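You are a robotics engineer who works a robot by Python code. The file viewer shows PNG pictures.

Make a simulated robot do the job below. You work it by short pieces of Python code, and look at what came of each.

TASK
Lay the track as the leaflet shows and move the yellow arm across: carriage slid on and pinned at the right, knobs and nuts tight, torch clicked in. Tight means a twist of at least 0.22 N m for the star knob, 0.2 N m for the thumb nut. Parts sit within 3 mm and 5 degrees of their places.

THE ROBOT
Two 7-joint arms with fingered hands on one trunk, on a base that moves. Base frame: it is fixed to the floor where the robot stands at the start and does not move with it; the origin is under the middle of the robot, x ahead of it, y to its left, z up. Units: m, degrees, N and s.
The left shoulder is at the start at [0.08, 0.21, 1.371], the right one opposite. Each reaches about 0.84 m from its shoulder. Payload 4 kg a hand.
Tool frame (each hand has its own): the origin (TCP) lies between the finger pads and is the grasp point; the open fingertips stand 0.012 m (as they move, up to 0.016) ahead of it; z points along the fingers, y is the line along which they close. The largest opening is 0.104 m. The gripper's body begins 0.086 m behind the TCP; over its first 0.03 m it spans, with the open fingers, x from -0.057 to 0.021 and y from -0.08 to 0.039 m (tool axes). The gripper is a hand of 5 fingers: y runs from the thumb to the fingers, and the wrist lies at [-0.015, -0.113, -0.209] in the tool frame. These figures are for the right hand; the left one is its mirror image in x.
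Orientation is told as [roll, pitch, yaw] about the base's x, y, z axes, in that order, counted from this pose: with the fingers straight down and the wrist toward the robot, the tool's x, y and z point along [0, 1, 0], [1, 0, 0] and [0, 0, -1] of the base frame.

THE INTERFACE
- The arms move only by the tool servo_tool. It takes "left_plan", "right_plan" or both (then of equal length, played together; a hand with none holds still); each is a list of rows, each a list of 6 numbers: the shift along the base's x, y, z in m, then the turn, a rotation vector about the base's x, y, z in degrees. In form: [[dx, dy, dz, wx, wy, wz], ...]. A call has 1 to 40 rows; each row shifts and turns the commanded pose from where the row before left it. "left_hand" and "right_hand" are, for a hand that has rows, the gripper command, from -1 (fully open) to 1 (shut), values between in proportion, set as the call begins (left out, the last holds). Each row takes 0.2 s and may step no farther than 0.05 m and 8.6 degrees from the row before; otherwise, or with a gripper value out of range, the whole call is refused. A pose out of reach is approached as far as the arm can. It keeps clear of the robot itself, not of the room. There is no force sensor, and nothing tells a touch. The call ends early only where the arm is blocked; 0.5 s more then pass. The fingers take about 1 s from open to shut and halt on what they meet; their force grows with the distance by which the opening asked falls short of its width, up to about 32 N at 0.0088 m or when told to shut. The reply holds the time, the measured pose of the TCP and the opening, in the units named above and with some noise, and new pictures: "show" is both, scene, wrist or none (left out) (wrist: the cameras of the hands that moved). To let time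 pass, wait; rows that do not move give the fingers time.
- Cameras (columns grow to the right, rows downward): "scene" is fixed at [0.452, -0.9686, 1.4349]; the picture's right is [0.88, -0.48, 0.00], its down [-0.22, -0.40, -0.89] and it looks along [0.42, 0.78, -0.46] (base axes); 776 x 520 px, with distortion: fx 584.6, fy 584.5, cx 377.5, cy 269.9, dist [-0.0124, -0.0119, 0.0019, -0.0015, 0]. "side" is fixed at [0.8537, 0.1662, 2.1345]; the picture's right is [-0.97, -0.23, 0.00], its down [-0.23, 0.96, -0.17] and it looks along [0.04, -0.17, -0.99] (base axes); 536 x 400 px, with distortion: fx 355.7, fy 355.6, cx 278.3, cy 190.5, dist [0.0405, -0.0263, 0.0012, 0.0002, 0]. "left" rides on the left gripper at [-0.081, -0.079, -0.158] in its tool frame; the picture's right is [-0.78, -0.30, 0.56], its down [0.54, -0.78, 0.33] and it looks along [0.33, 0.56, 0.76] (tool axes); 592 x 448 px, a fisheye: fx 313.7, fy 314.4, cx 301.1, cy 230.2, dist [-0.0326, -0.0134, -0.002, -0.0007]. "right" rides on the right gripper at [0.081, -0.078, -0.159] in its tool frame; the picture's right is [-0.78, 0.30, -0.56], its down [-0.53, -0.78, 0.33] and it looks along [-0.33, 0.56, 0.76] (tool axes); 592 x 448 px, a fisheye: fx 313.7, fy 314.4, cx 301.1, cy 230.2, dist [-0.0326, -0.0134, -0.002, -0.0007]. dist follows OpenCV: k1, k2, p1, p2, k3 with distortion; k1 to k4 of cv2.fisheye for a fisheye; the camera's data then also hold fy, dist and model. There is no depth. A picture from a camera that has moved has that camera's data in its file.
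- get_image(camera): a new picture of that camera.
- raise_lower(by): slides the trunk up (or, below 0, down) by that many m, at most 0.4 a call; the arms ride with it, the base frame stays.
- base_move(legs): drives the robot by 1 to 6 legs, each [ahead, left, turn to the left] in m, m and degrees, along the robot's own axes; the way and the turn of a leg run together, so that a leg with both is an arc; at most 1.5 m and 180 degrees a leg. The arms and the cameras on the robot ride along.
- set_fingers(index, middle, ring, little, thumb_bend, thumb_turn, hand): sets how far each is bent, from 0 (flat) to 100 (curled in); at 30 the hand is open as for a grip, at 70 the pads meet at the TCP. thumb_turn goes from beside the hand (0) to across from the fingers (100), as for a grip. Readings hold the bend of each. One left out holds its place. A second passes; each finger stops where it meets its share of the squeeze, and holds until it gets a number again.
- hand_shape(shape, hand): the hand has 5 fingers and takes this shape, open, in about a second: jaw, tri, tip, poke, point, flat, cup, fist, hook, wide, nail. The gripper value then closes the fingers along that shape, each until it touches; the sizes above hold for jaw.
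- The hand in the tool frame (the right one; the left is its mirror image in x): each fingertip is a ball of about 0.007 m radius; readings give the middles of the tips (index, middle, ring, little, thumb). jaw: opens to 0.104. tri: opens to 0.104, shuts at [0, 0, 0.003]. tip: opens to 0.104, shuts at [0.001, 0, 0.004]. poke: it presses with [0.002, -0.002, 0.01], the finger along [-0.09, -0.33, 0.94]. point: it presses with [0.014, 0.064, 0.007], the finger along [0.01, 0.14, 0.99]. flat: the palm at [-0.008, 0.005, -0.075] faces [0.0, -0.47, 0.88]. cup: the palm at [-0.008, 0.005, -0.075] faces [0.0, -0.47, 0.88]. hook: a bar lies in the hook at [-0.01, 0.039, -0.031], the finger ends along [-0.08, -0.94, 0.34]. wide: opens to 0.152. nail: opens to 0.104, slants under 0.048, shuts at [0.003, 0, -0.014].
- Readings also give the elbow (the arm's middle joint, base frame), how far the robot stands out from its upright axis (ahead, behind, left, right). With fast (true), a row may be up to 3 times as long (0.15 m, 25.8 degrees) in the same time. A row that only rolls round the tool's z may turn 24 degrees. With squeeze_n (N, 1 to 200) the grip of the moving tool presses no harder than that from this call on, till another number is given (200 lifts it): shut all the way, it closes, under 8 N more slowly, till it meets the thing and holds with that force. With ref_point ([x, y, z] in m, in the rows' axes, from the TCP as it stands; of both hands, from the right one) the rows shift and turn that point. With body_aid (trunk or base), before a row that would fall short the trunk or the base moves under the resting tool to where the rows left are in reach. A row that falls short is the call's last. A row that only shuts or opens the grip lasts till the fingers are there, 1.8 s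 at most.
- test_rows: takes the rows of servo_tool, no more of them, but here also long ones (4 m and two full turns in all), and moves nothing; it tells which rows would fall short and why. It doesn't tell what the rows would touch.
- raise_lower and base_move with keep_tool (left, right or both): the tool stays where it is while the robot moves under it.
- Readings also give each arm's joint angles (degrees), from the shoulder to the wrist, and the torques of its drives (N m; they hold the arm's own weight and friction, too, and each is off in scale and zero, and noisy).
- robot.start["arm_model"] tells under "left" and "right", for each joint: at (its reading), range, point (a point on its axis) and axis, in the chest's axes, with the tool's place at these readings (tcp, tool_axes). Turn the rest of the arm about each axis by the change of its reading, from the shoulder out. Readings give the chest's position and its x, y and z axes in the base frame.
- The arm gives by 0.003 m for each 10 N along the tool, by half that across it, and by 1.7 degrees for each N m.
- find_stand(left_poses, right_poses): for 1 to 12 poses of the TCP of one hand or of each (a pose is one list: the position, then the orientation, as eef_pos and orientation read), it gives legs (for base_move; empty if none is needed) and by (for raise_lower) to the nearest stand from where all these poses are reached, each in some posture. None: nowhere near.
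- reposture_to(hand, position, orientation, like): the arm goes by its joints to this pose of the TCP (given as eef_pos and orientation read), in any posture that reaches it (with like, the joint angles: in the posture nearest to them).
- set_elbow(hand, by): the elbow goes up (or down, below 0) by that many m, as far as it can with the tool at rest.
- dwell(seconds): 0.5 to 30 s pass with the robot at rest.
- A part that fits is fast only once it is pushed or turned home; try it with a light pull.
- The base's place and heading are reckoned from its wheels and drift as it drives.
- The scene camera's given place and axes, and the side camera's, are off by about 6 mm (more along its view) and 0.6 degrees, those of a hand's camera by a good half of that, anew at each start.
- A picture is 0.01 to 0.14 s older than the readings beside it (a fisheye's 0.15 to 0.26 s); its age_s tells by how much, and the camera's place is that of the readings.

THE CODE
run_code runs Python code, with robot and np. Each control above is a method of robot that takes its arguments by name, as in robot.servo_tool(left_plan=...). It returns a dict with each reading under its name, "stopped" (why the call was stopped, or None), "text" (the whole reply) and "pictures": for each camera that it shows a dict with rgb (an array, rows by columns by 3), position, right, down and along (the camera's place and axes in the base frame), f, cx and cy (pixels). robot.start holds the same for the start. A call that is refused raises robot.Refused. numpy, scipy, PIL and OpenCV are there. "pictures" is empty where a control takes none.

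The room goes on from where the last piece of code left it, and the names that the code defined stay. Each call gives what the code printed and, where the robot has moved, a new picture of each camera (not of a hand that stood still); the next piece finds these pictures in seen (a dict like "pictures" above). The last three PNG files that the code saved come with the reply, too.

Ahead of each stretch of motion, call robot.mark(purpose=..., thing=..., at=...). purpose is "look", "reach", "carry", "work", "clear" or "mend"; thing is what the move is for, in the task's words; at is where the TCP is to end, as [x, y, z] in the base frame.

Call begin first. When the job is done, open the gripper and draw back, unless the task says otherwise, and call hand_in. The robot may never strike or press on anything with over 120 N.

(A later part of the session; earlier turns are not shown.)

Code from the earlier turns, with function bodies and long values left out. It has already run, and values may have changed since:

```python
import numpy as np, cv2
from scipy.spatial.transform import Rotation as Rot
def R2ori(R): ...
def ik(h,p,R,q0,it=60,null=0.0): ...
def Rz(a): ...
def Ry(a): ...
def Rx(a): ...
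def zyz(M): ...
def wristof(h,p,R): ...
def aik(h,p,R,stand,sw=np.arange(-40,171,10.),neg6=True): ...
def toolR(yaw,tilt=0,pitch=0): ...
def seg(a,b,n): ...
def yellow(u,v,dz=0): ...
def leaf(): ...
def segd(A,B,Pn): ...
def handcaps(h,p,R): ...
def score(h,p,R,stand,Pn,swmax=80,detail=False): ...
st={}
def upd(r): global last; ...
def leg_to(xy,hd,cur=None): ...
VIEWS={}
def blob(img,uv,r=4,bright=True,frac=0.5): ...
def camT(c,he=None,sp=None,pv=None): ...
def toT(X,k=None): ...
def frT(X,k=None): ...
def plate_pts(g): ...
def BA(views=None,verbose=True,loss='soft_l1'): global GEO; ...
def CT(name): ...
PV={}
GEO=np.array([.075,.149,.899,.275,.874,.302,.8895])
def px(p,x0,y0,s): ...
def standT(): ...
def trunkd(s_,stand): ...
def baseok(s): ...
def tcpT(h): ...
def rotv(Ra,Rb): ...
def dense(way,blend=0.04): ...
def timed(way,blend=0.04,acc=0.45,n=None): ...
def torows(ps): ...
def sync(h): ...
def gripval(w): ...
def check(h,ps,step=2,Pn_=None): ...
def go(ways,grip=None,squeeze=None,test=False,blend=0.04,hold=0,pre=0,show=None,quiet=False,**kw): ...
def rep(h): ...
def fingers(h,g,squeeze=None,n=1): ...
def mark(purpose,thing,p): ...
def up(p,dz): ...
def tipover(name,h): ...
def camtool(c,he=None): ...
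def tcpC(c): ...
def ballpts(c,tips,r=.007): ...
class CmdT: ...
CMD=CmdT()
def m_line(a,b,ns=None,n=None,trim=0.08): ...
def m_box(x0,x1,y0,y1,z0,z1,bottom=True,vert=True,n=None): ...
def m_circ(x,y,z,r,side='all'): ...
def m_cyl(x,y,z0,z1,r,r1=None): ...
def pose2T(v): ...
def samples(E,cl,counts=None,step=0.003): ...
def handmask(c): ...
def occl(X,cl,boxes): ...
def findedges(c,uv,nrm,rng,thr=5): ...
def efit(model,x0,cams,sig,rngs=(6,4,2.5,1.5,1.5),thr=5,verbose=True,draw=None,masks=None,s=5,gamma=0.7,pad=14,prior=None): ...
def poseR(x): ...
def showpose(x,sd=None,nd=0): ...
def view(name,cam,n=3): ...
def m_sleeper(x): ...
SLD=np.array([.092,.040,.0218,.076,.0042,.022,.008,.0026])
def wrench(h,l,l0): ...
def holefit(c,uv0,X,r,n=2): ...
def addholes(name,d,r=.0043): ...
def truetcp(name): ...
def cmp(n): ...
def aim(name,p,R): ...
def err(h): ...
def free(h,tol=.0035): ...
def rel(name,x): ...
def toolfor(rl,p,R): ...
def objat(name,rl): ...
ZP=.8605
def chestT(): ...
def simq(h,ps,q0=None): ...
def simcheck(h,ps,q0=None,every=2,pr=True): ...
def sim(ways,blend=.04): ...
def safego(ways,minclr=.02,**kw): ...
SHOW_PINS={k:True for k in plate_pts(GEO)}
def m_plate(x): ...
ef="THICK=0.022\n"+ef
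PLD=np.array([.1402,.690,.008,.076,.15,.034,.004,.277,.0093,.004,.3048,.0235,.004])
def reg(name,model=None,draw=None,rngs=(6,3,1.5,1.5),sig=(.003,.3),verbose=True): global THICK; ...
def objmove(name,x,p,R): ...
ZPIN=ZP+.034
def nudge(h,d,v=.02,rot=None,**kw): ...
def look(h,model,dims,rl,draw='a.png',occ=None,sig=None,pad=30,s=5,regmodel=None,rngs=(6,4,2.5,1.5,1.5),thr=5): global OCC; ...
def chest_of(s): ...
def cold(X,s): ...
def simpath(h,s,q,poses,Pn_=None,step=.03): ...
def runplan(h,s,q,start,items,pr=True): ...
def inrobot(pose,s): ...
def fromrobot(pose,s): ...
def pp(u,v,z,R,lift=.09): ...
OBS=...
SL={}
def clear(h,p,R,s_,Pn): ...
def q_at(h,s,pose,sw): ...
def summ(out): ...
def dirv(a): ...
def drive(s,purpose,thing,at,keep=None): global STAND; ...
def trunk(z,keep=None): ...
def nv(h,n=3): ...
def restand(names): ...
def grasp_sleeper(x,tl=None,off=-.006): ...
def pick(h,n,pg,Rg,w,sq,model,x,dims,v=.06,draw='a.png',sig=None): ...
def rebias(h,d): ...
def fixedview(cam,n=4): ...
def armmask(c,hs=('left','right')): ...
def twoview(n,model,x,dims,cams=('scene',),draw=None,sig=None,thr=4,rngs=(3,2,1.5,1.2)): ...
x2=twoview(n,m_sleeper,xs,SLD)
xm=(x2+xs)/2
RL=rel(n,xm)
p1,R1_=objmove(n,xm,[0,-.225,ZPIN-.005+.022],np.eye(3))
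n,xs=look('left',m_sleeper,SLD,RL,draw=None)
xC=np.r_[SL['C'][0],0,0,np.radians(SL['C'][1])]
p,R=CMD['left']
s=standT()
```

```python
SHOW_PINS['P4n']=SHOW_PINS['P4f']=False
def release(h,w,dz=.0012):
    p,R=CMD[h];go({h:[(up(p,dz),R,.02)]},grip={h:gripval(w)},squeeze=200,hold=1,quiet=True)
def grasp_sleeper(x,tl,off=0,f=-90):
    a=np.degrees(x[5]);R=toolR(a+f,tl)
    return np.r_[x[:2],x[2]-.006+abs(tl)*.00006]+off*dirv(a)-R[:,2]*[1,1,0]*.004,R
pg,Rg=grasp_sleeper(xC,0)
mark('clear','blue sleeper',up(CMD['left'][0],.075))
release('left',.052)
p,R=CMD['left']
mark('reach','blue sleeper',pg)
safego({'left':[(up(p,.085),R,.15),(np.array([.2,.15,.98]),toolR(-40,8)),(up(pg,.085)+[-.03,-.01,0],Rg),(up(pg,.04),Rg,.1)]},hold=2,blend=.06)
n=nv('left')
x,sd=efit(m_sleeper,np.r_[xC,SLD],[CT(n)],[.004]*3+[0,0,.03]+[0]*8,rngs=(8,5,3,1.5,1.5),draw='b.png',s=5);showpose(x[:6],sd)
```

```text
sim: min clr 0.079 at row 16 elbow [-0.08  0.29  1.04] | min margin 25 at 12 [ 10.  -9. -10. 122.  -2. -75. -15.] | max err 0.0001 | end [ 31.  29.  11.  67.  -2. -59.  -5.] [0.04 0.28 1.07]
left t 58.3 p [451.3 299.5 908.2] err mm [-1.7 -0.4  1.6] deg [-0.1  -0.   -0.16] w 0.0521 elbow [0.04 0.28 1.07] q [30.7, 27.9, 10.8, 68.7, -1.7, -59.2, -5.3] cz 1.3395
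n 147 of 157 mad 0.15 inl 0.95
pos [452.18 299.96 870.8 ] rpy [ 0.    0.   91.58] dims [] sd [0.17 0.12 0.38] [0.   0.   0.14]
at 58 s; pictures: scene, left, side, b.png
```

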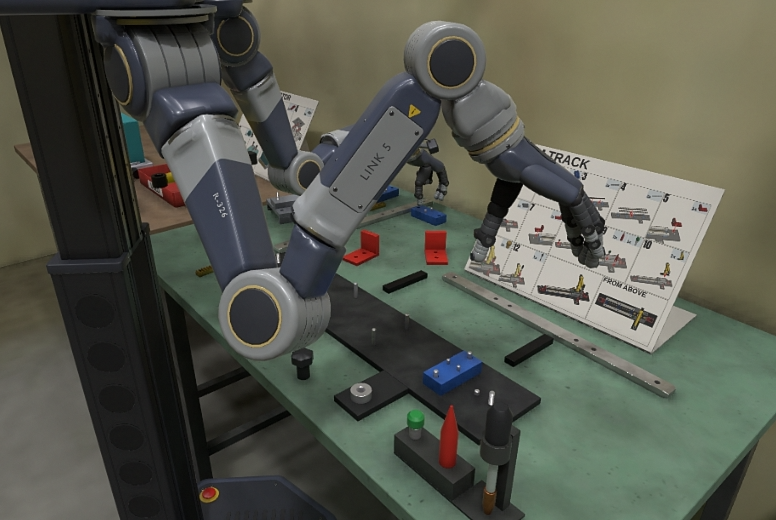

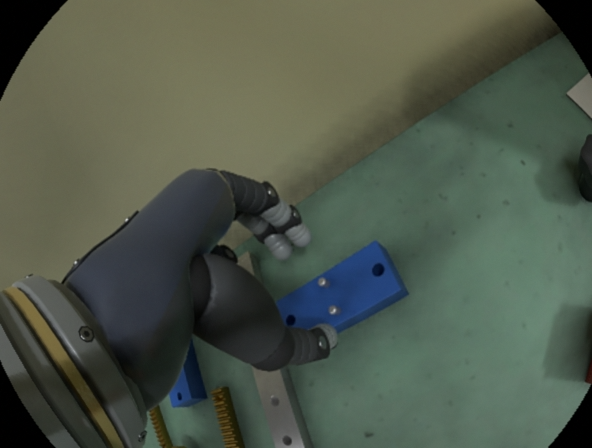

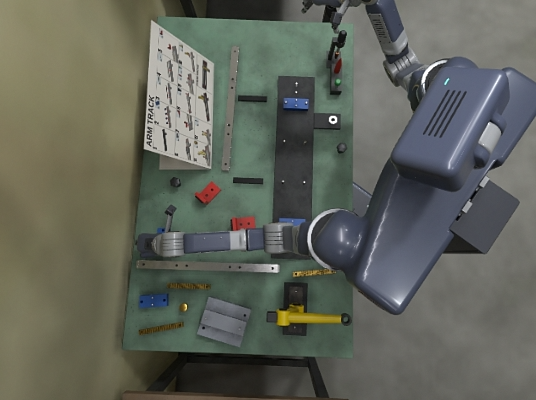

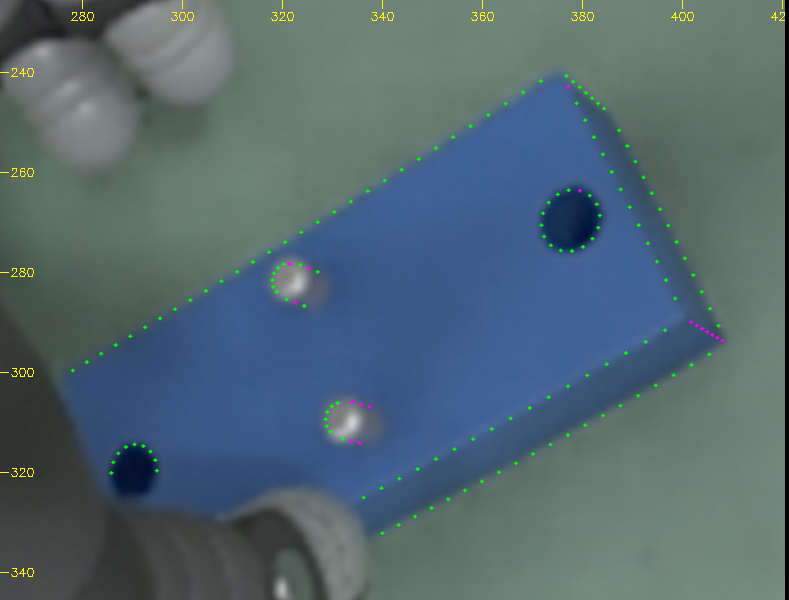

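```python
OBS['wall']=np.array([[.575,v,z,.005] for v in np.arange(-.1,.8,.04) for z in np.arange(.88,1.3,.04)])
pg,Rg=grasp_sleeper(x,0)
m,xs=pick('left',n,pg,Rg,.058,15,m_sleeper,x,SLD,draw=None)
if m:
    RL=rel(m,xs);print(RL[0])
    ph,Rh=toolfor(RL,[0,-.075,ZPIN+.006+.022],np.eye(3));p0,R0_=CMD['left']
    mark('carry','blue sleeper',up(ph,-.04))
    safego({'left':[(up(p0,.10)+[-.01,0,0],R0_,.15),([.2,.15,.98],toolR(-45,0)),(up(ph,.05),Rh,.2),(ph,Rh,.06)]},hold=3,blend=.05)
    n,xs=look('left',m_sleeper,SLD,RL)
    x2=twoview(n,m_sleeper,xs,SLD)
```

```text
left t 59.4 p [450.7 298.9 864. ] err mm [-1.3 -1.7 -0.5] deg [ 0.03  0.12 -0.01] w 0.0568 elbow [0.04 0.28 1.06] q [30.8, 26.9, 11.0, 62.0, -2.0, -51.5, -4.8] cz 1.3395
left t 61.1 p [450.4 298.6 864.2] err mm [-1.5 -2.  -0.3] deg [ 0.13  0.03 -0.01] w 0.0344 elbow [0.04 0.29 1.06] q [30.7, 26.8, 10.9, 62.1, -2.0, -51.5, -4.8] cz 1.3395
[57.0, 57.0, 99.0, 99.0, 57.0, 100.0] [[-0.0093, 0.0242, 0.0045], [0.0088, 0.0247, 0.0044], [0.0256, -0.0063, -0.0605], [0.036, -0.0086, -0.0662], [0.0003, -0.0256, 0.0034]]
n 104 of 107 mad 0.1 inl 0.88
pos [452.32 300.73 869.68] rpy [-0.53 -0.16 91.82] dims [] sd [0.24 0.14 0.5 ] [0.34 0.32 0.22]
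[ 0.0014  0.0007 -0.0051]
 sim: min clr 0.067 at row 0 elbow [0.04 0.28 1.06] | min margin 25 at 12 [ 12.  -8.  -8. 122.  15. -81. -26.] | max err 0.0001 | end [ -7.   2. -29. 102.  13. -69. -20.] [-0.08  0.31  1.04]
left t 66.4 p [ -3.3 -74.8 917.2] err mm [-1.9 -0.5 -0.2] deg [ 0.23 -0.08  0.13] w 0.0319 elbow [-0.08  0.31  1.04] q [-8.8, 1.7, -27.3, 102.1, 12.4, -69.4, -19.5] cz 1.3402
n 72 of 73 mad 0.07 inl 0.92
L26 [ -1.  -75.9 917.8] cmd [-0.4  1.6 -0.4] [-0.61  0.22 -0.14] cam [-1.6 -0.9  0.7] [-0.22  0.09 -0.07] read [-2.3  1.1 -0.6] [-0.38  0.14 -0.01]
n 100 of 107 mad 0.14 inl 0.95
pos [  0.32 -76.63 923.3 ] rpy [1.63 1.12 0.09] dims [] sd [0.14 0.25 0.54] [0.38 0.35 0.22]
 slip mm [-0.  -0.  -0.4] deg [ 1.  -1.3  0.1] torq [0.21, 5.09, 0.11, 6.19, 0.29, 0.99, -0.02]
n 193 of 213 mad 0.25 inl 0.85
pos [ -0.05 -75.81 924.65] rpy [2.38 1.12 0.39] dims [] sd [0.08 0.13 0.22] [0.38 0.27 0.19]
at 66 s; pictures: scene, left, side, a.png
```

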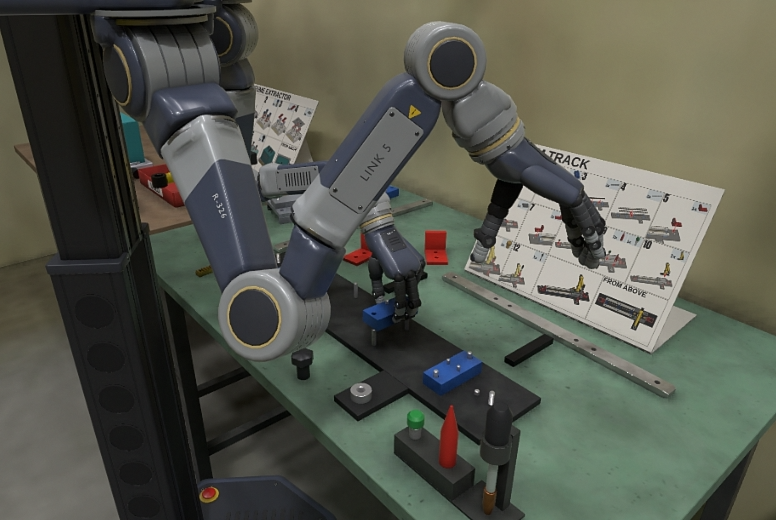

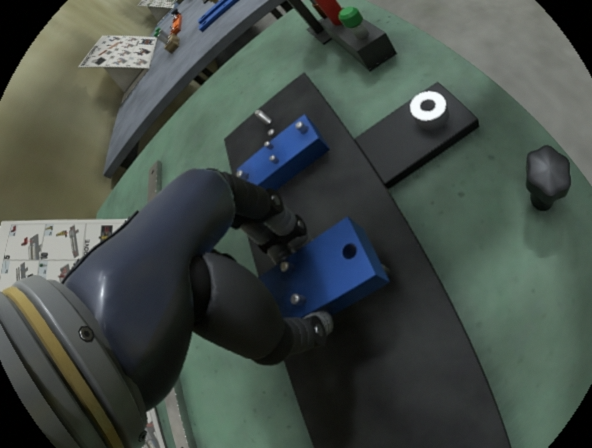

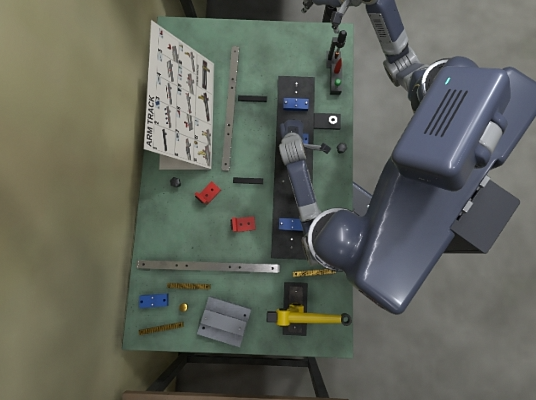

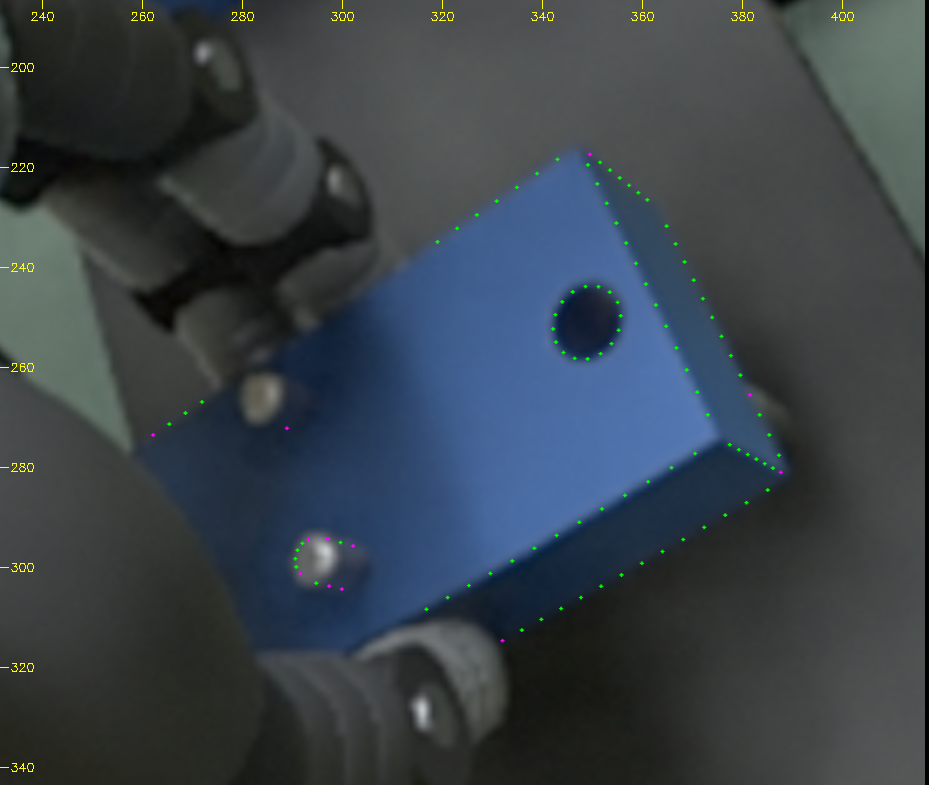

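```python
def shiftE(E,d,R=None):
    d=np.array(d,float);R=np.eye(3) if R is None else R;o=[]
    for e in E:
        if e[0]=='L': o.append(('L',R@e[1]+d,R@e[2]+d,None if e[3] is None else [R@q for q in e[3]],e[4],e[5]))
        elif e[0]=='C': o.append(('C',R@e[1]+d,e[2],e[3]))
        else: o.append(('S',R@e[1]+d*[1,1,0],e[2]+d[2],e[3]+d[2],e[4],e[5]))
    return o
def shiftB(B,d,R=None):
    o=[]
    for b in B:
        a=np.array([b[0::2],b[1::2]],float);a=(a if R is None else a@R.T)+d;o.append(np.c_[a.min(0),a.max(0)].ravel())
    return o
def m_tab(x):
    u0,v0,v1,zt,bu,bv,br,bh,hr=x[6:15];ex,ey,ez=np.eye(3)
    E=[m_line([u0,v0,zt],[u0,v1,zt],[ez,-ex]),m_line([u0,v0,-.0095],[u0,v1,-.0095],[-ez,-ex])]
    for v,nn in((v0,-ey),(v1,ey)): E+=[m_line([u0,v,zt],[-.072,v,zt],[ez,nn]),m_line([u0,v,-.0095],[-.072,v,-.0095],[-ez,nn])]
    E+=m_circ(bu,bv,bh,br)+m_circ(bu,bv,bh,hr)
    return x[:3],poseR(x),E,[(u0,-.07,v0,v1,-.0095,zt),(bu-br*.75,bu+br*.75,bv-br*.75,bv+br*.75,0,bh)]
THICK=.008
cs=[CT(k) for k in('L20','L22','L23','L26','R1','S0')]
xt,sd=efit(m_tab,np.r_[0,0,ZP,0,0,0,-.168,-.200,-.140,0,-.140,-.170,.016,.015,.006],cs,[0]*6+[.003]*3+[0,.002,.002,.002,.002,.002],rngs=(6,4,2,1.5),draw='a.png',cadj=(.0003,.05));showpose(xt);print(sd[6:]*1000,LASTADJ*[1000,1000,1000,57,57,57])
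THICK=.022
```

```text
n 800 of 806 mad 0.11 inl 0.92
pos [  0.    0.  860.5] rpy [0. 0. 0.] dims [-170.16 -199.78 -139.92    0.   -140.34 -169.93   15.84   14.78    6.81]
[0.1776 0.1765 0.1691 0.     0.1613 0.1679 0.0361 0.1632 0.0347] [[ 0.2141 -0.3472 -0.1715 -0.0235 -0.0173  0.0008]
 [ 0.1229 -0.2693  0.1042 -0.0212 -0.0074  0.0025]
 [ 0.1098 -0.0414  0.1629 -0.0096 -0.0088 -0.0159]
 [-0.4332  0.7022 -0.1958  0.0721  0.0392 -0.0502]
 [-0.0075 -0.0599 -0.0172 -0.0119 -0.0016  0.0046]
 [ 0.0231  0.011  -0.0277 -0.0123 -0.0002 -0.0027]]
at 66 s; pictures: a.png
```

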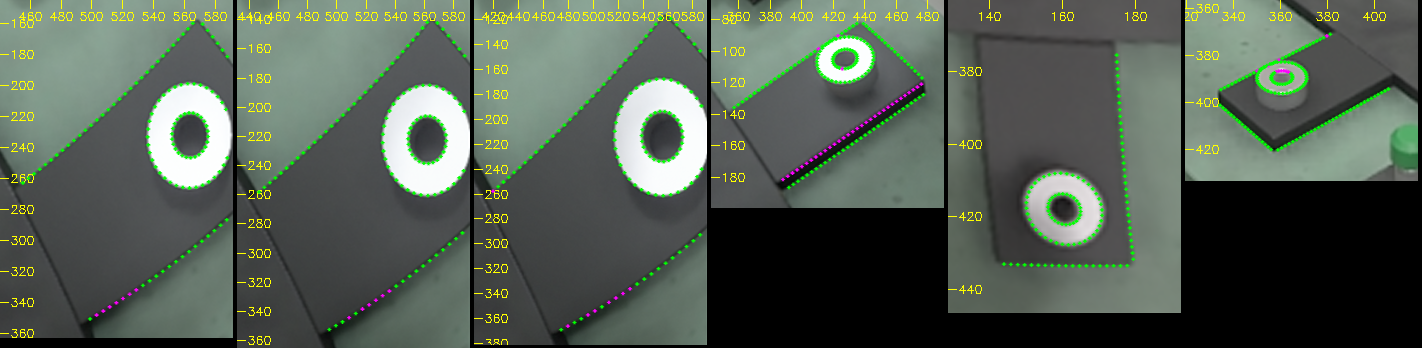

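```python
TAB=np.array([-.170,-.200,-.140,0,-.1402,-.170,.0159,.0148,.0068])
PLACED={}
def put_sleeper(v):
    E=m_box(-.046,.046,-.02,.02,0,.022,bottom=False)
    PLACED['sl%g'%v]=(shiftE(E,[0,v,0]),shiftB([(-.046,.046,-.02,.02,0,.022)],[0,v,0]))
put_sleeper(.225);put_sleeper(-.225)
def m_world(x):
    p,R,E,B,O_=m_plate(x);t=m_tab(np.r_[x[:6],TAB]);E=E+t[2];B=list(B)+t[3]
    for e,b in PLACED.values(): E=E+e;B=B+list(b)
    return p,R,E,B,O_
def reg(name,model=None,draw=None,rngs=(6,3,1.5,1.5),sig=(.003,.3),verbose=True,mask=None):
    global THICK
    THICK=.009;c=CT(name);keep=dict(SHOW_PINS)
    for k,X in plate_pts(GEO).items(): SHOW_PINS[k]=keep[k] and np.linalg.norm(X-c['position'])<.40
    x,sd=efit(model or m_world,np.r_[0,0,ZP,0,0,0,PLD],[c],[0]*19,rngs=rngs,thr=3,draw=draw,s=3,cadj=sig,verbose=verbose,masks=None if mask is None else [mask])
    SHOW_PINS.update(keep);THICK=.022
    a=LASTADJ[0];pv=PV.get(name,np.zeros(6));PV[name]=np.r_[pv[:3]+a[:3],(Rot.from_rotvec(a[3:])*Rot.from_rotvec(pv[3:])).as_rotvec()]
    if verbose: cmp(name)
reg(n,draw='r.png')
xs,sd=efit(m_sleeper,np.r_[objat(n,RL),SLD],[CT(n)],[.002]*3+[.03]*3+[0]*8);showpose(xs[:6],sd)
x2=twoview(n,m_sleeper,xs,SLD)
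```

```text
n 314 of 336 mad 0.19 inl 0.86
L26 [ -1.9 -74.  916.3] cmd [ 0.5 -0.3  1.1] [-0.14  0.1  -0.35] cam [-0.7 -2.7  2.2] [ 0.25 -0.03 -0.28] read [-1.4 -0.8  0.9] [ 0.09  0.02 -0.22]
n 100 of 107 mad 0.14 inl 0.95
pos [ -0.52 -74.69 921.84] rpy [1.17 1.24 0.29] dims [] sd [0.14 0.26 0.53] [0.38 0.35 0.22]
n 187 of 205 mad 0.21 inl 0.78
pos [ -0.89 -73.98 923.52] rpy [1.04 1.37 0.36] dims [] sd [0.08 0.13 0.24] [0.39 0.3  0.2 ]
at 66 s; pictures: r.png
```

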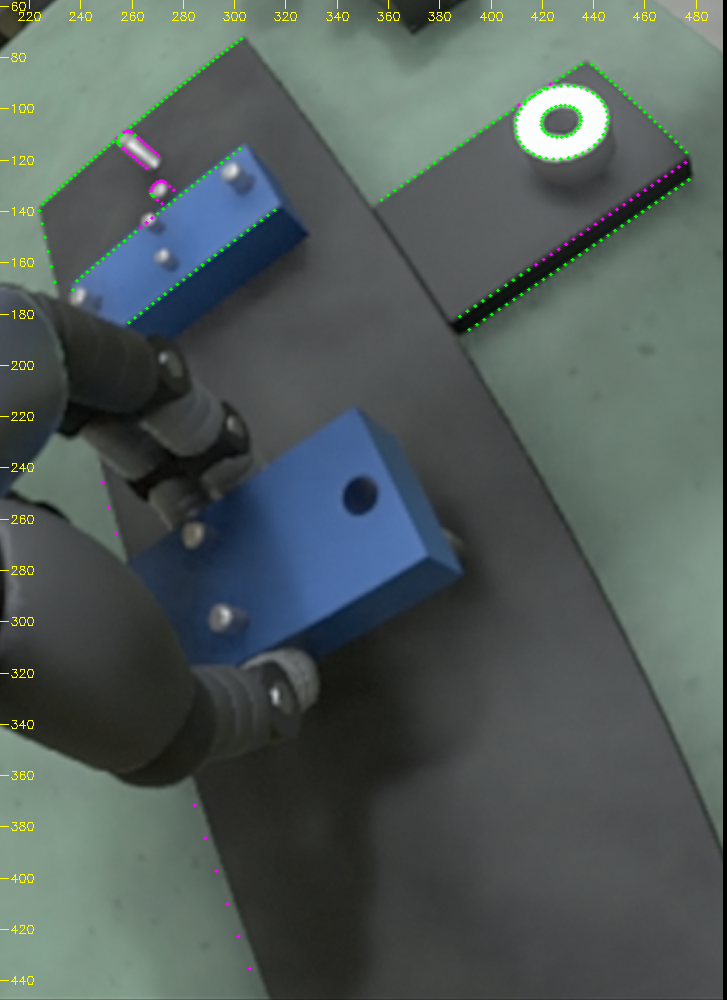

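```python
ef=ef.replace("v=(dd.max(1)>0.02)&~((dd.min(1)<0)&(dd.max(1)<0.12))&","v=(dd.max(1)>0.0)&").replace("int(np.clip(L/step,3,60))","int(np.clip(L/step,3,230))")
open('ef.py','w').write(ef); exec(ef)
reg(n,draw='r.png',rngs=(3,2,1.5,1.2))
xs,sd=efit(m_sleeper,np.r_[objat(n,RL),SLD],[CT(n)],[.002]*3+[.03]*3+[0]*8);showpose(xs[:6],sd)
x2=twoview(n,m_sleeper,xs,SLD,draw='a.png')
Sn=fixedview('scene');x3,sd=efit(m_sleeper,np.r_[x2[:6],SLD],[Sn],[.001]*3+[.01]*3+[0]*8,rngs=(2,1.5,1.2),masks=[armmask(Sn)],thr=4);showpose(x3[:6],sd)
x4,sd=efit(m_sleeper,np.r_[0,-.225,ZP+.022,0,0,0,SLD],[Sn],[.002,.002,0,0,0,.02]+[0]*8,rngs=(2,1.5,1.2),masks=[armmask(Sn)],thr=4);showpose(x4[:6],sd)
```

```text
n 477 of 501 mad 0.14 inl 0.81
L26 [ -1.1 -74.2 917.9] cmd [-0.3 -0.1 -0.5] [-0.45  0.16 -0.02] cam [-1.5 -2.5  0.5] [-0.06  0.02  0.05] read [-2.2 -0.6 -0.7] [-0.22  0.07  0.11]
n 100 of 107 mad 0.14 inl 0.95
pos [  0.25 -74.97 923.45] rpy [ 1.47  1.19 -0.04] dims [] sd [0.14 0.26 0.53] [0.38 0.35 0.22]
n 191 of 209 mad 0.18 inl 0.95
pos [  0.14 -74.7  923.9 ] rpy [1.62 1.14 0.09] dims [] sd [0.08 0.13 0.22] [0.34 0.28 0.19]
n 90 of 101 mad 0.15 inl 0.94
pos [  0.04 -74.41 923.91] rpy [1.51 0.88 0.08] dims [] sd [0.57 0.66 0.56] [0.47 0.39 0.4 ]
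n 192 of 206 mad 0.14 inl 0.95
pos [   1.07 -224.02  882.5 ] rpy [ 0.    0.   -0.11] dims [] sd [0.18 0.13 0.  ] [0.   0.   0.27]
at 66 s; pictures: r.png, a.png
```

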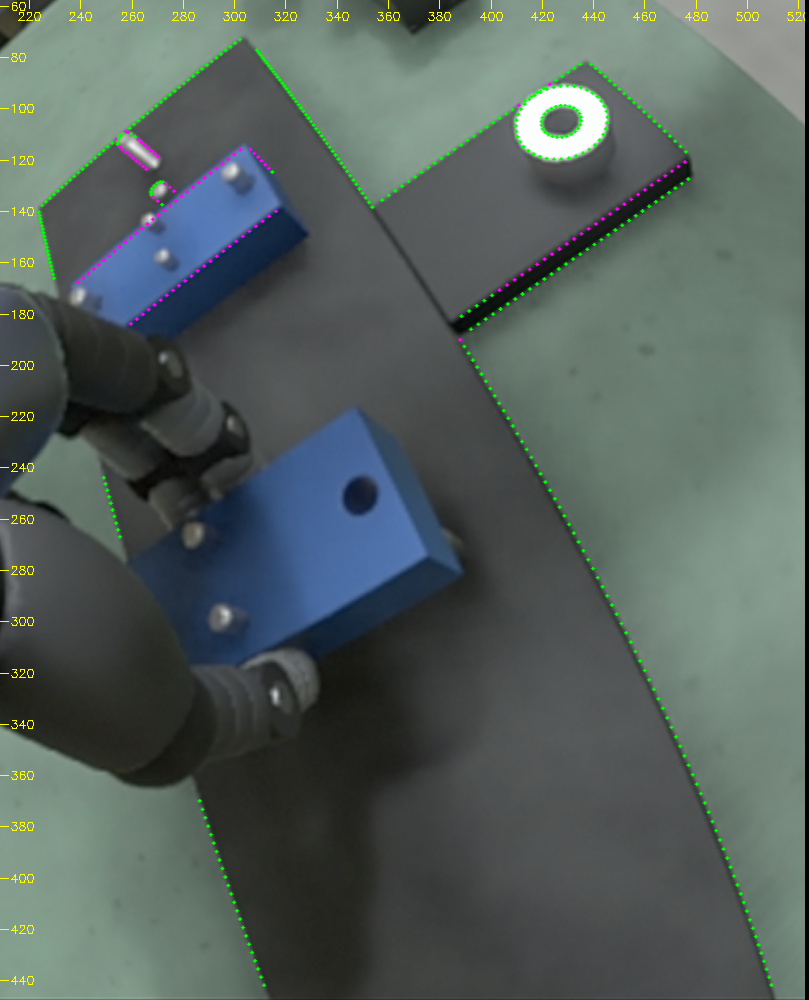

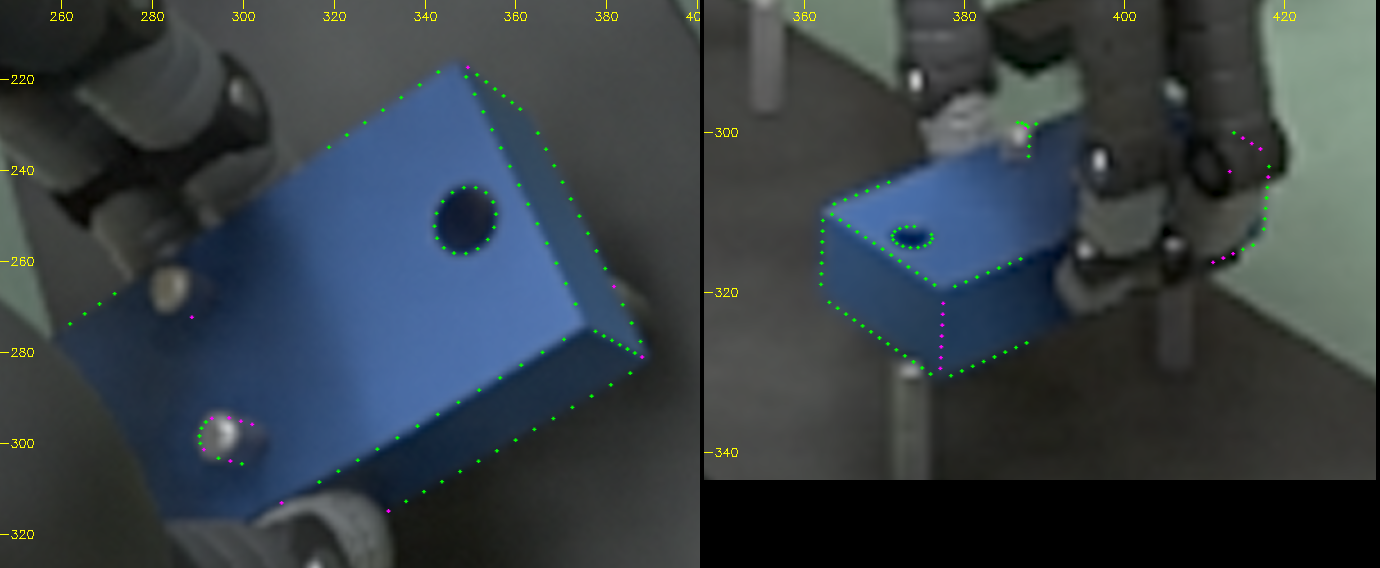

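```python
HS=.0227
def put_sleeper(v):
    E=m_box(-.046,.046,-.02,.02,0,HS,bottom=False)
    PLACED['sl%g'%v]=(shiftE(E,[0,v,0]),shiftB([(-.046,.046,-.02,.02,0,HS)],[0,v,0]))
put_sleeper(.225);put_sleeper(-.225)
xm=(x2+xs)/2;RL=rel(n,xm)
p1,R1_=objmove(n,xm,[0,-.075,ZPIN-.004+.022],np.eye(3));print(p1-CMD['left'][0])
mark('work','blue sleeper',up(p1,-.03))
go({'left':[(up(p1,.007),R1_,.015,.001),(p1,R1_,.015)]},hold=2)
n,xs=look('left',m_sleeper,SLD,RL,draw=None)
if xs[2]-.022<ZPIN-.002 and abs(xs[4])<.03:
    p,R=CMD['left'];go({'left':[(up(p,-(xs[2]-ZP-HS)-.0015),R,.05)]},hold=2)
    n,xs=look('left',m_sleeper,SLD,RL,draw=None)
```

```text
[-0.0001 -0.0003 -0.0112]
left t 68.4 p [ -2.6 -76.6 906.1] err mm [-1.1 -2.1 -0.1] deg [ 0.18 -0.12  0.05] w 0.0318 elbow [-0.09  0.32  1.04] q [-8.6, -0.6, -27.0, 101.1, 11.7, -64.6, -21.5] cz 1.3402
n 482 of 497 mad 0.15 inl 0.9
L27 [ -1.2 -74.9 906.3] cmd [-0.3  0.3 -0.1] [-0.31  0.14  0.02] cam [-1.  -2.7  0.2] [-0.17 -0.01  0.07] read [-1.4 -1.7 -0.2] [-0.14  0.02  0.07]
n 106 of 109 mad 0.15 inl 0.88
pos [  0.09 -74.97 911.96] rpy [-0.4  -1.05 -0.17] dims [] sd [0.15 0.26 0.5 ] [0.39 0.34 0.22]
 slip mm [ 0.1 -0.4  0.1] deg [-0.3  1.1  0.1] torq [0.22, 5.35, 0.29, 6.44, 0.28, 1.08, -0.04]
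left t 69.7 p [ -2.2 -76.3 877.8] err mm [-0.7 -1.7  1.9] deg [ 0.18 -0.12  0.05] w 0.0318 elbow [-0.1   0.32  1.04] q [-8.4, -1.9, -26.6, 96.6, 12.2, -59.2, -23.6] cz 1.3402
n 481 of 503 mad 0.13 inl 0.86
L28 [ -1.  -74.9 877.5] cmd [-0.5  0.3 -1.5] [-0.28  0.16  0.04] cam [-0.  -1.8  0.6] [-0.13 -0.04  0.08] read [-1.2 -1.4  0.3] [-0.1   0.04  0.09]
n 98 of 107 mad 0.14 inl 0.74
pos [  0.36 -75.09 883.34] rpy [-0.12 -0.71 -0.11] dims [] sd [0.18 0.34 0.66] [0.46 0.37 0.24]
 slip mm [ 0.1 -0.3 -0.1] deg [0.  0.7 0. ] torq [0.24, 4.83, -0.06, 5.51, 0.03, 0.78, -0.06]
at 70 s; pictures: scene, left, side
```

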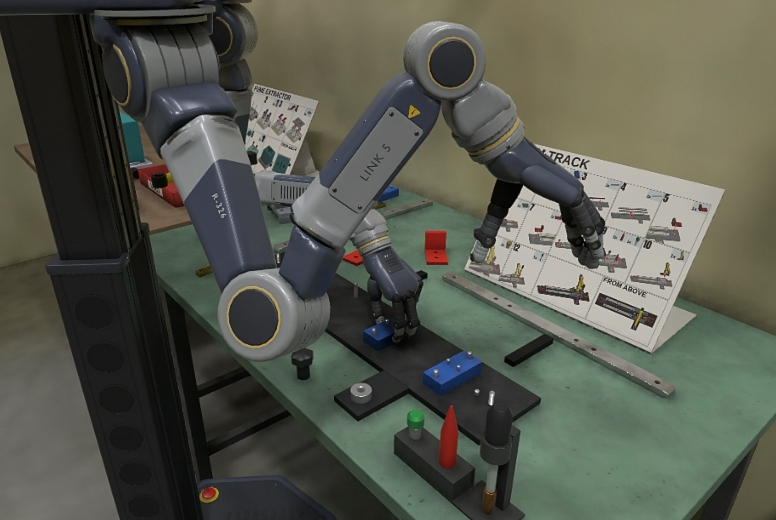

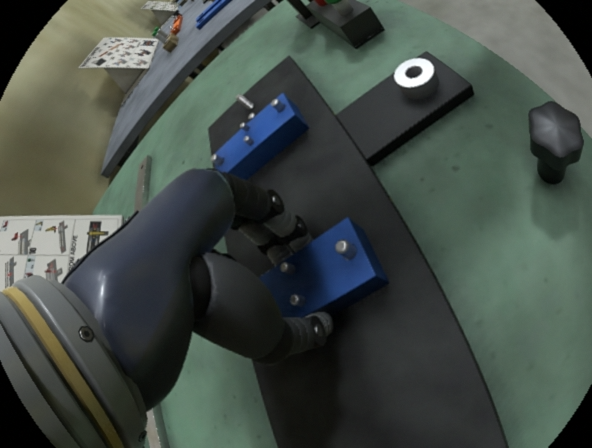

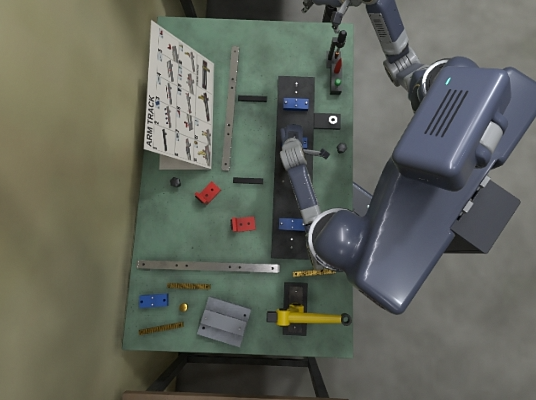

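```python
SHOW_PINS['P3n']=SHOW_PINS['P3f']=False;put_sleeper(-.075)
xD=np.r_[SL['D'][0],0,0,np.radians(SL['D'][1])]
p,R=CMD['left'];s=standT();q=st['left_joint angles']
for tl in(-12,-18):
    pg,Rg=grasp_sleeper(xD,tl,0,90)
    it=[('to D',[(up(p,.08),R),(np.array([.22,.17,.98]),toolR(-30,0)),(np.array([.37,.4,.98]),toolR(60,tl)),(up(pg,.08),Rg),(pg,Rg)])]
    print(tl);q1,cur,_=runplan('left',s,q,(p,R),it)
    Rp=toolR(90,tl);runplan('left',s,q1,cur,[('put +90',[(up(pg,.09),Rg),(np.array([.2,.2,.97]),Rp),(np.array([0,.075,.96]),Rp),(np.array([0,.075,.877]),Rp)])])
    Rp=toolR(-90,tl);runplan('left',s,q1,cur,[('put -90',[(up(pg,.09),Rg),(np.array([.3,.3,.97]),toolR(10,tl)),(np.array([.15,.1,.97]),toolR(-70,tl)),(np.array([0,.075,.96]),Rp),(np.array([0,.075,.877]),Rp)])])
mid=(np.array([.25,.2,.98]),toolR(-85,15))
q2,cur,_=runplan('left',s,q,(p,R),[('mid',[(up(p,.08),R),mid])])
for s2 in[(-.26,.255,-33,1.34),(-.25,.26,-27,1.34),(-.26,.255,-33,1.32)]:
    pg,Rg=grasp_sleeper(xD,20,-.003);print(s2,baseok(np.array(s2)))
    q3,cur,_=runplan('left',s2,q2,fromrobot(inrobot(mid,s),s2),[('D',[(up(pg,.09),Rg),(pg,Rg),(up(pg,.09),Rg)])])
    for s3 in[(-.36,.10,-25,s2[3]),(-.38,.05,-20,s2[3])]:
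        c3=fromrobot(inrobot(cur,s2),s3);Rp=toolR(-90,20);print(' ',s3,c3[0])
        runplan('left',s3,q3,c3,[('put',[(np.array([0,.075,.96]),Rp),(np.array([0,.075,.877]),Rp)])])
```

```text
-12
   to D {'clr': 29, 'col': 77, 'mg': 24, 'j': 4, 'q4': 27, 'err': np.float64(0.0)} [ 41.  48.  15.  28. -51. -65. 101.]
   put +90 {'clr': 29, 'col': -10, 'mg': 0, 'j': 6, 'q4': 35, 'err': np.float64(0.1)} [-106.   45.  100.   82.  -77. -100.  145.]
   put -90 {'clr': 29, 'col': 58, 'mg': 19, 'j': 6, 'q4': 35, 'err': np.float64(0.0)} [  9. -21.  -8. 109.  34. -77. -57.]
-18
   to D {'clr': 49, 'col': 77, 'mg': 24, 'j': 4, 'q4': 36, 'err': np.float64(0.0)} [ 39.  42.  16.  36. -51. -61. 103.]
   put +90 {'clr': 49, 'col': -4, 'mg': 0, 'j': 6, 'q4': 43, 'err': np.float64(42.4)} [-107.   27.   78.   80.  -57. -115.  158.]
   put -90 {'clr': 49, 'col': 58, 'mg': 16, 'j': 6, 'q4': 43, 'err': np.float64(0.0)} [ 12. -17.  -8. 106.  38. -83. -56.]
   mid {'clr': 79, 'col': 93, 'mg': 17, 'j': 6, 'q4': 99, 'err': np.float64(0.0)} [ 27.   7.  11. 108.  35. -98. -83.]
(-0.26, 0.255, -33, 1.34) True
   D {'clr': 28, 'col': 165, 'mg': 14, 'j': 6, 'q4': 18, 'err': np.float64(0.1)} [  52.   51.   16.   40.   29.  -90. -120.]
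  (-0.36, 0.1, -25, 1.34) [0.3189 0.4433 0.9578]
   put {'clr': 55, 'col': 46, 'mg': 14, 'j': 6, 'q4': 50, 'err': np.float64(0.0)} [ 13. -25.  -8. 111.  30. -60. -87.]
  (-0.38, 0.05, -20, 1.34) [0.2664 0.4512 0.9578]
   put {'clr': 27, 'col': 45, 'mg': 12, 'j': 6, 'q4': 50, 'err': np.float64(0.0)} [ 15. -20.  -4. 109.  35. -68. -96.]
(-0.25, 0.26, -27, 1.34) True
   D {'clr': 4, 'col': 168, 'mg': 16, 'j': 6, 'q4': 22, 'err': np.float64(0.1)} [  44.   50.   13.   42.   31.  -89. -117.]
  (-0.36, 0.1, -25, 1.34) [0.3413 0.3651 0.9578]
   put {'clr': 79, 'col': 50, 'mg': 17, 'j': 6, 'q4': 53, 'err': np.float64(0.0)} [ 11. -25.  -7. 111.  30. -59. -86.]
  (-0.38, 0.05, -20, 1.34) [0.2955 0.3752 0.9578]
   put {'clr': 80, 'col': 47, 'mg': 15, 'j': 6, 'q4': 52, 'err': np.float64(0.0)} [ 14. -20.  -3. 109.  36. -68. -96.]
(-0.26, 0.255, -33, 1.32) True
   D {'clr': 22, 'col': 166, 'mg': 13, 'j': 6, 'q4': 25, 'err': np.float64(0.0)} [  52.   52.   16.   43.   29.  -93. -118.]
  (-0.36, 0.1, -25, 1.32) [0.3189 0.4433 0.9578]
   put {'clr': 55, 'col': 49, 'mg': 11, 'j': 6, 'q4': 53, 'err': np.float64(0.0)} [ 11. -25.  -8. 115.  28. -63. -84.]
  (-0.38, 0.05, -20, 1.32) [0.2664 0.4512 0.9578]
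   put {'clr': 27, 'col': 47, 'mg': 9, 'j': 6, 'q4': 52, 'err': np.float64(0.0)} [ 14. -20.  -3. 112.  35. -71. -93.]
at 70 s; pictures: none, as the robot has not moved
```

```python
pg,Rg=grasp_sleeper(xD,-16,0,90)
mark('clear','blue sleeper',up(CMD['left'][0],.08))
release('left',.058)
p,R=CMD['left']
mark('reach','blue sleeper',pg)
safego({'left':[(up(p,.09),R,.15),(np.array([.22,.17,.98]),toolR(-25,0)),(np.array([.37,.4,.98]),toolR(60,-14)),(up(pg,.09),Rg),(up(pg,.04),Rg,.1)]},hold=2,blend=.06)
n=nv('left')
x,sd=efit(m_sleeper,np.r_[xD,SLD],[CT(n)],[.004]*3+[0,0,.03]+[0]*8,rngs=(8,5,3,1.5,1.5),draw='b.png',s=5);showpose(x[:6],sd)
```

```text
sim: min clr 0.043 at row 27 elbow [0.11 0.3  1.11] | min margin 24 at 8 [ 10. -10.  -8. 123.   6. -76. -12.] | max err 0.0001 | end [ 39.  44.  16.  42. -48. -68.  96.] [0.11 0.3  1.11]
left t 77.8 p [462.5 498.6 906.4] err mm [-0.8 -2.2 -1.2] deg [-0.23  0.28  0.33] w 0.0603 elbow [0.11 0.31 1.11] q [39.0, 43.3, 15.0, 43.3, -47.1, -69.0, 95.6] cz 1.34
n 78 of 122 mad 0.17 inl 0.86
pos [465.27 499.23 869.12] rpy [0.   0.   5.54] dims [] sd [0.17 0.29 0.74] [0.   0.   0.28]
at 78 s; pictures: scene, left, side, b.png
```

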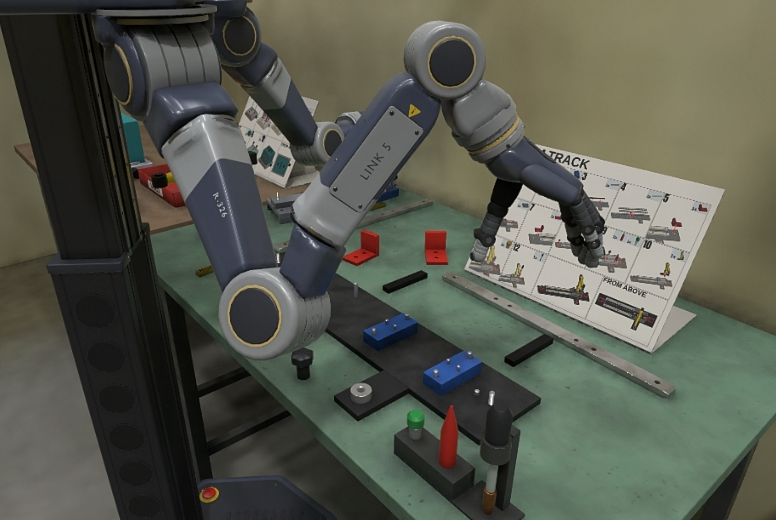

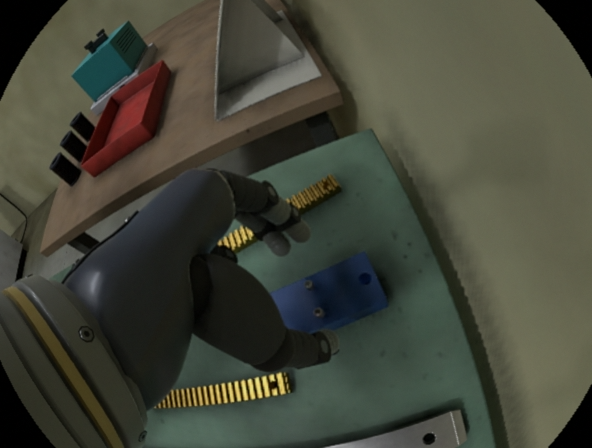

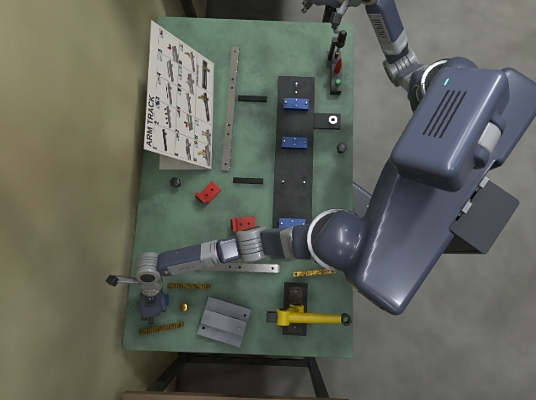

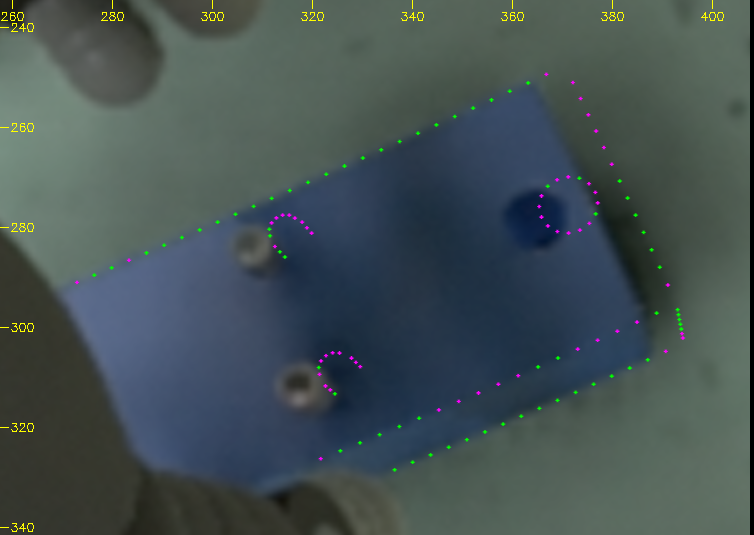

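```python
ef=ef.replace("    global LASTADJ\n","    global LASTADJ,LASTINL\n    LASTINL=float((wt*(np.abs(r)<.6)).sum())\n");open('ef.py','w').write(ef); exec(ef)
def mfit(model,x0,cams,sig,d=.005,**kw):
    best=None
    for dx,dy in[(0,0),(1,0),(-1,0),(0,1),(0,-1),(1,1),(-1,-1),(1,-1),(-1,1)]:
        x1=np.array(x0,float);x1[:2]+=d*np.array([dx,dy]);k=dict(kw);k.update(draw=None,verbose=False,rngs=(5,3,1.5))
        try: x,sd=efit(model,x1,cams,sig,**k)
        except Exception: continue
        if best is None or LASTINL>best[0]: best=(LASTINL,x)
    kw['rngs']=(2.5,1.5,1.5);return efit(model,best[1],cams,sig,**kw)
x,sd=mfit(m_sleeper,np.r_[xD,SLD],[CT(n)],[.004,.004,.002]+[0,0,.03]+[0]*8,draw='b.png',s=5);showpose(x[:6],sd);print(xD,tcpC(VIEWS[n])[0],CMD['left'][0])
```

```text
n 104 of 115 mad 0.2 inl 0.85
pos [460.31 498.57 869.44] rpy [0.   0.   5.79] dims [] sd [0.1  0.24 0.59] [0.   0.   0.25]
[0.4644 0.5009 0.8726 0.     0.     0.0995] [0.463  0.4967 0.9062] [0.4633 0.5008 0.9076]
at 78 s; pictures: b.png
```

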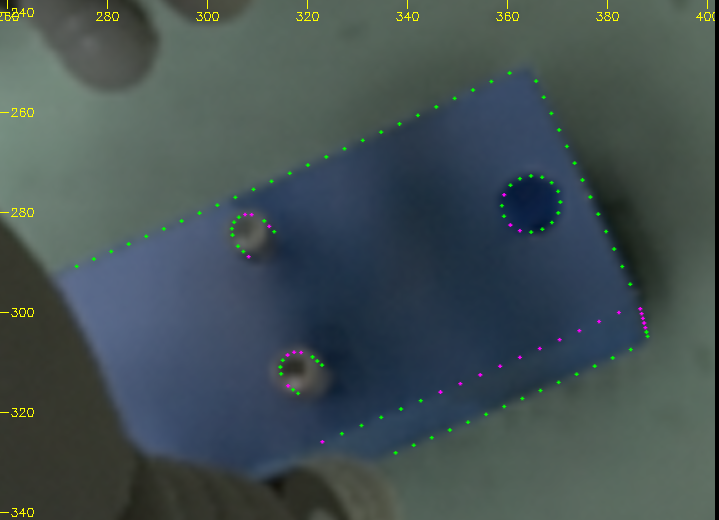

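```python
pg,Rg=grasp_sleeper(x,-16,0,90);pg[2]+=.0005
m,xs=pick('left',n,pg,Rg,None,15,m_sleeper,x,SLD,draw='b.png')
if m:
    RL=rel(m,xs);print(RL[0])
    Ro=Rz(np.pi)
    ph,Rh=toolfor(RL,[0,.075,ZPIN+.006+.022],Ro);p0,R0_=CMD['left'];print(R2ori(Rh))
    way=[(up(p0,.10)+[-.01,0,0],R0_,.15),([.3,.3,.98],toolR(10,-16)),([.14,.11,.98],toolR(-72,-16)),(up(ph,.05),Rh,.2),(ph,Rh,.06)]
    go({'left':way},test=True,blend=.05);sim({'left':way},.05)
```

```text
left t 79.1 p [459.4 501.4 867.2] err mm [-0.2 -1.2  0.9] deg [-0.26  0.35 -0.01] w 0.0603 elbow [0.11 0.31 1.1 ] q [40.3, 42.5, 14.0, 36.4, -49.0, -62.9, 100.9] cz 1.34
left t 81.0 p [459.6 500.9 867.1] err mm [-0.  -1.6  0.8] deg [-0.16  0.36 -0.11] w 0.0327 elbow [0.11 0.31 1.11] q [40.3, 42.5, 14.0, 36.4, -49.1, -62.9, 100.9] cz 1.34
[58.0, 59.0, 99.0, 100.0, 55.0, 100.0] [[-0.0085, 0.0223, 0.0034], [0.009, 0.0217, 0.0038], [0.0245, -0.0074, -0.0619], [0.0365, -0.0069, -0.0672], [0.0005, -0.0272, 0.0031]]
n 86 of 91 mad 0.13 inl 0.88
pos [460.85 499.55 870.93] rpy [0.3  0.38 5.57] dims [] sd [0.08 0.3  0.72] [0.48 0.85 0.4 ]
[-0.0033 -0.0012 -0.0035]
[-16.3806   0.163  -90.0866]
 sw [ 0. 15. 30. 45. 60. 75. 90.] 
 clr [48. -3. -8. -3. 27. 48. 48.] 
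 mrg [19. 19. 20. 12.  1.  1.  8.] d 263.0 559.0
32 rows; every row is in reach
 sim: min clr 0.049 at row 0 elbow [0.11 0.31 1.1 ] | min margin 14 at 25 [  21.   -3.   -4.  116.   40. -101.  -43.] | max err 0.0001 | end [ 14. -17. -11. 114.  36. -89. -52.] [-0.18  0.34  1.06]
at 81 s; pictures: scene, left, side, b.png
```

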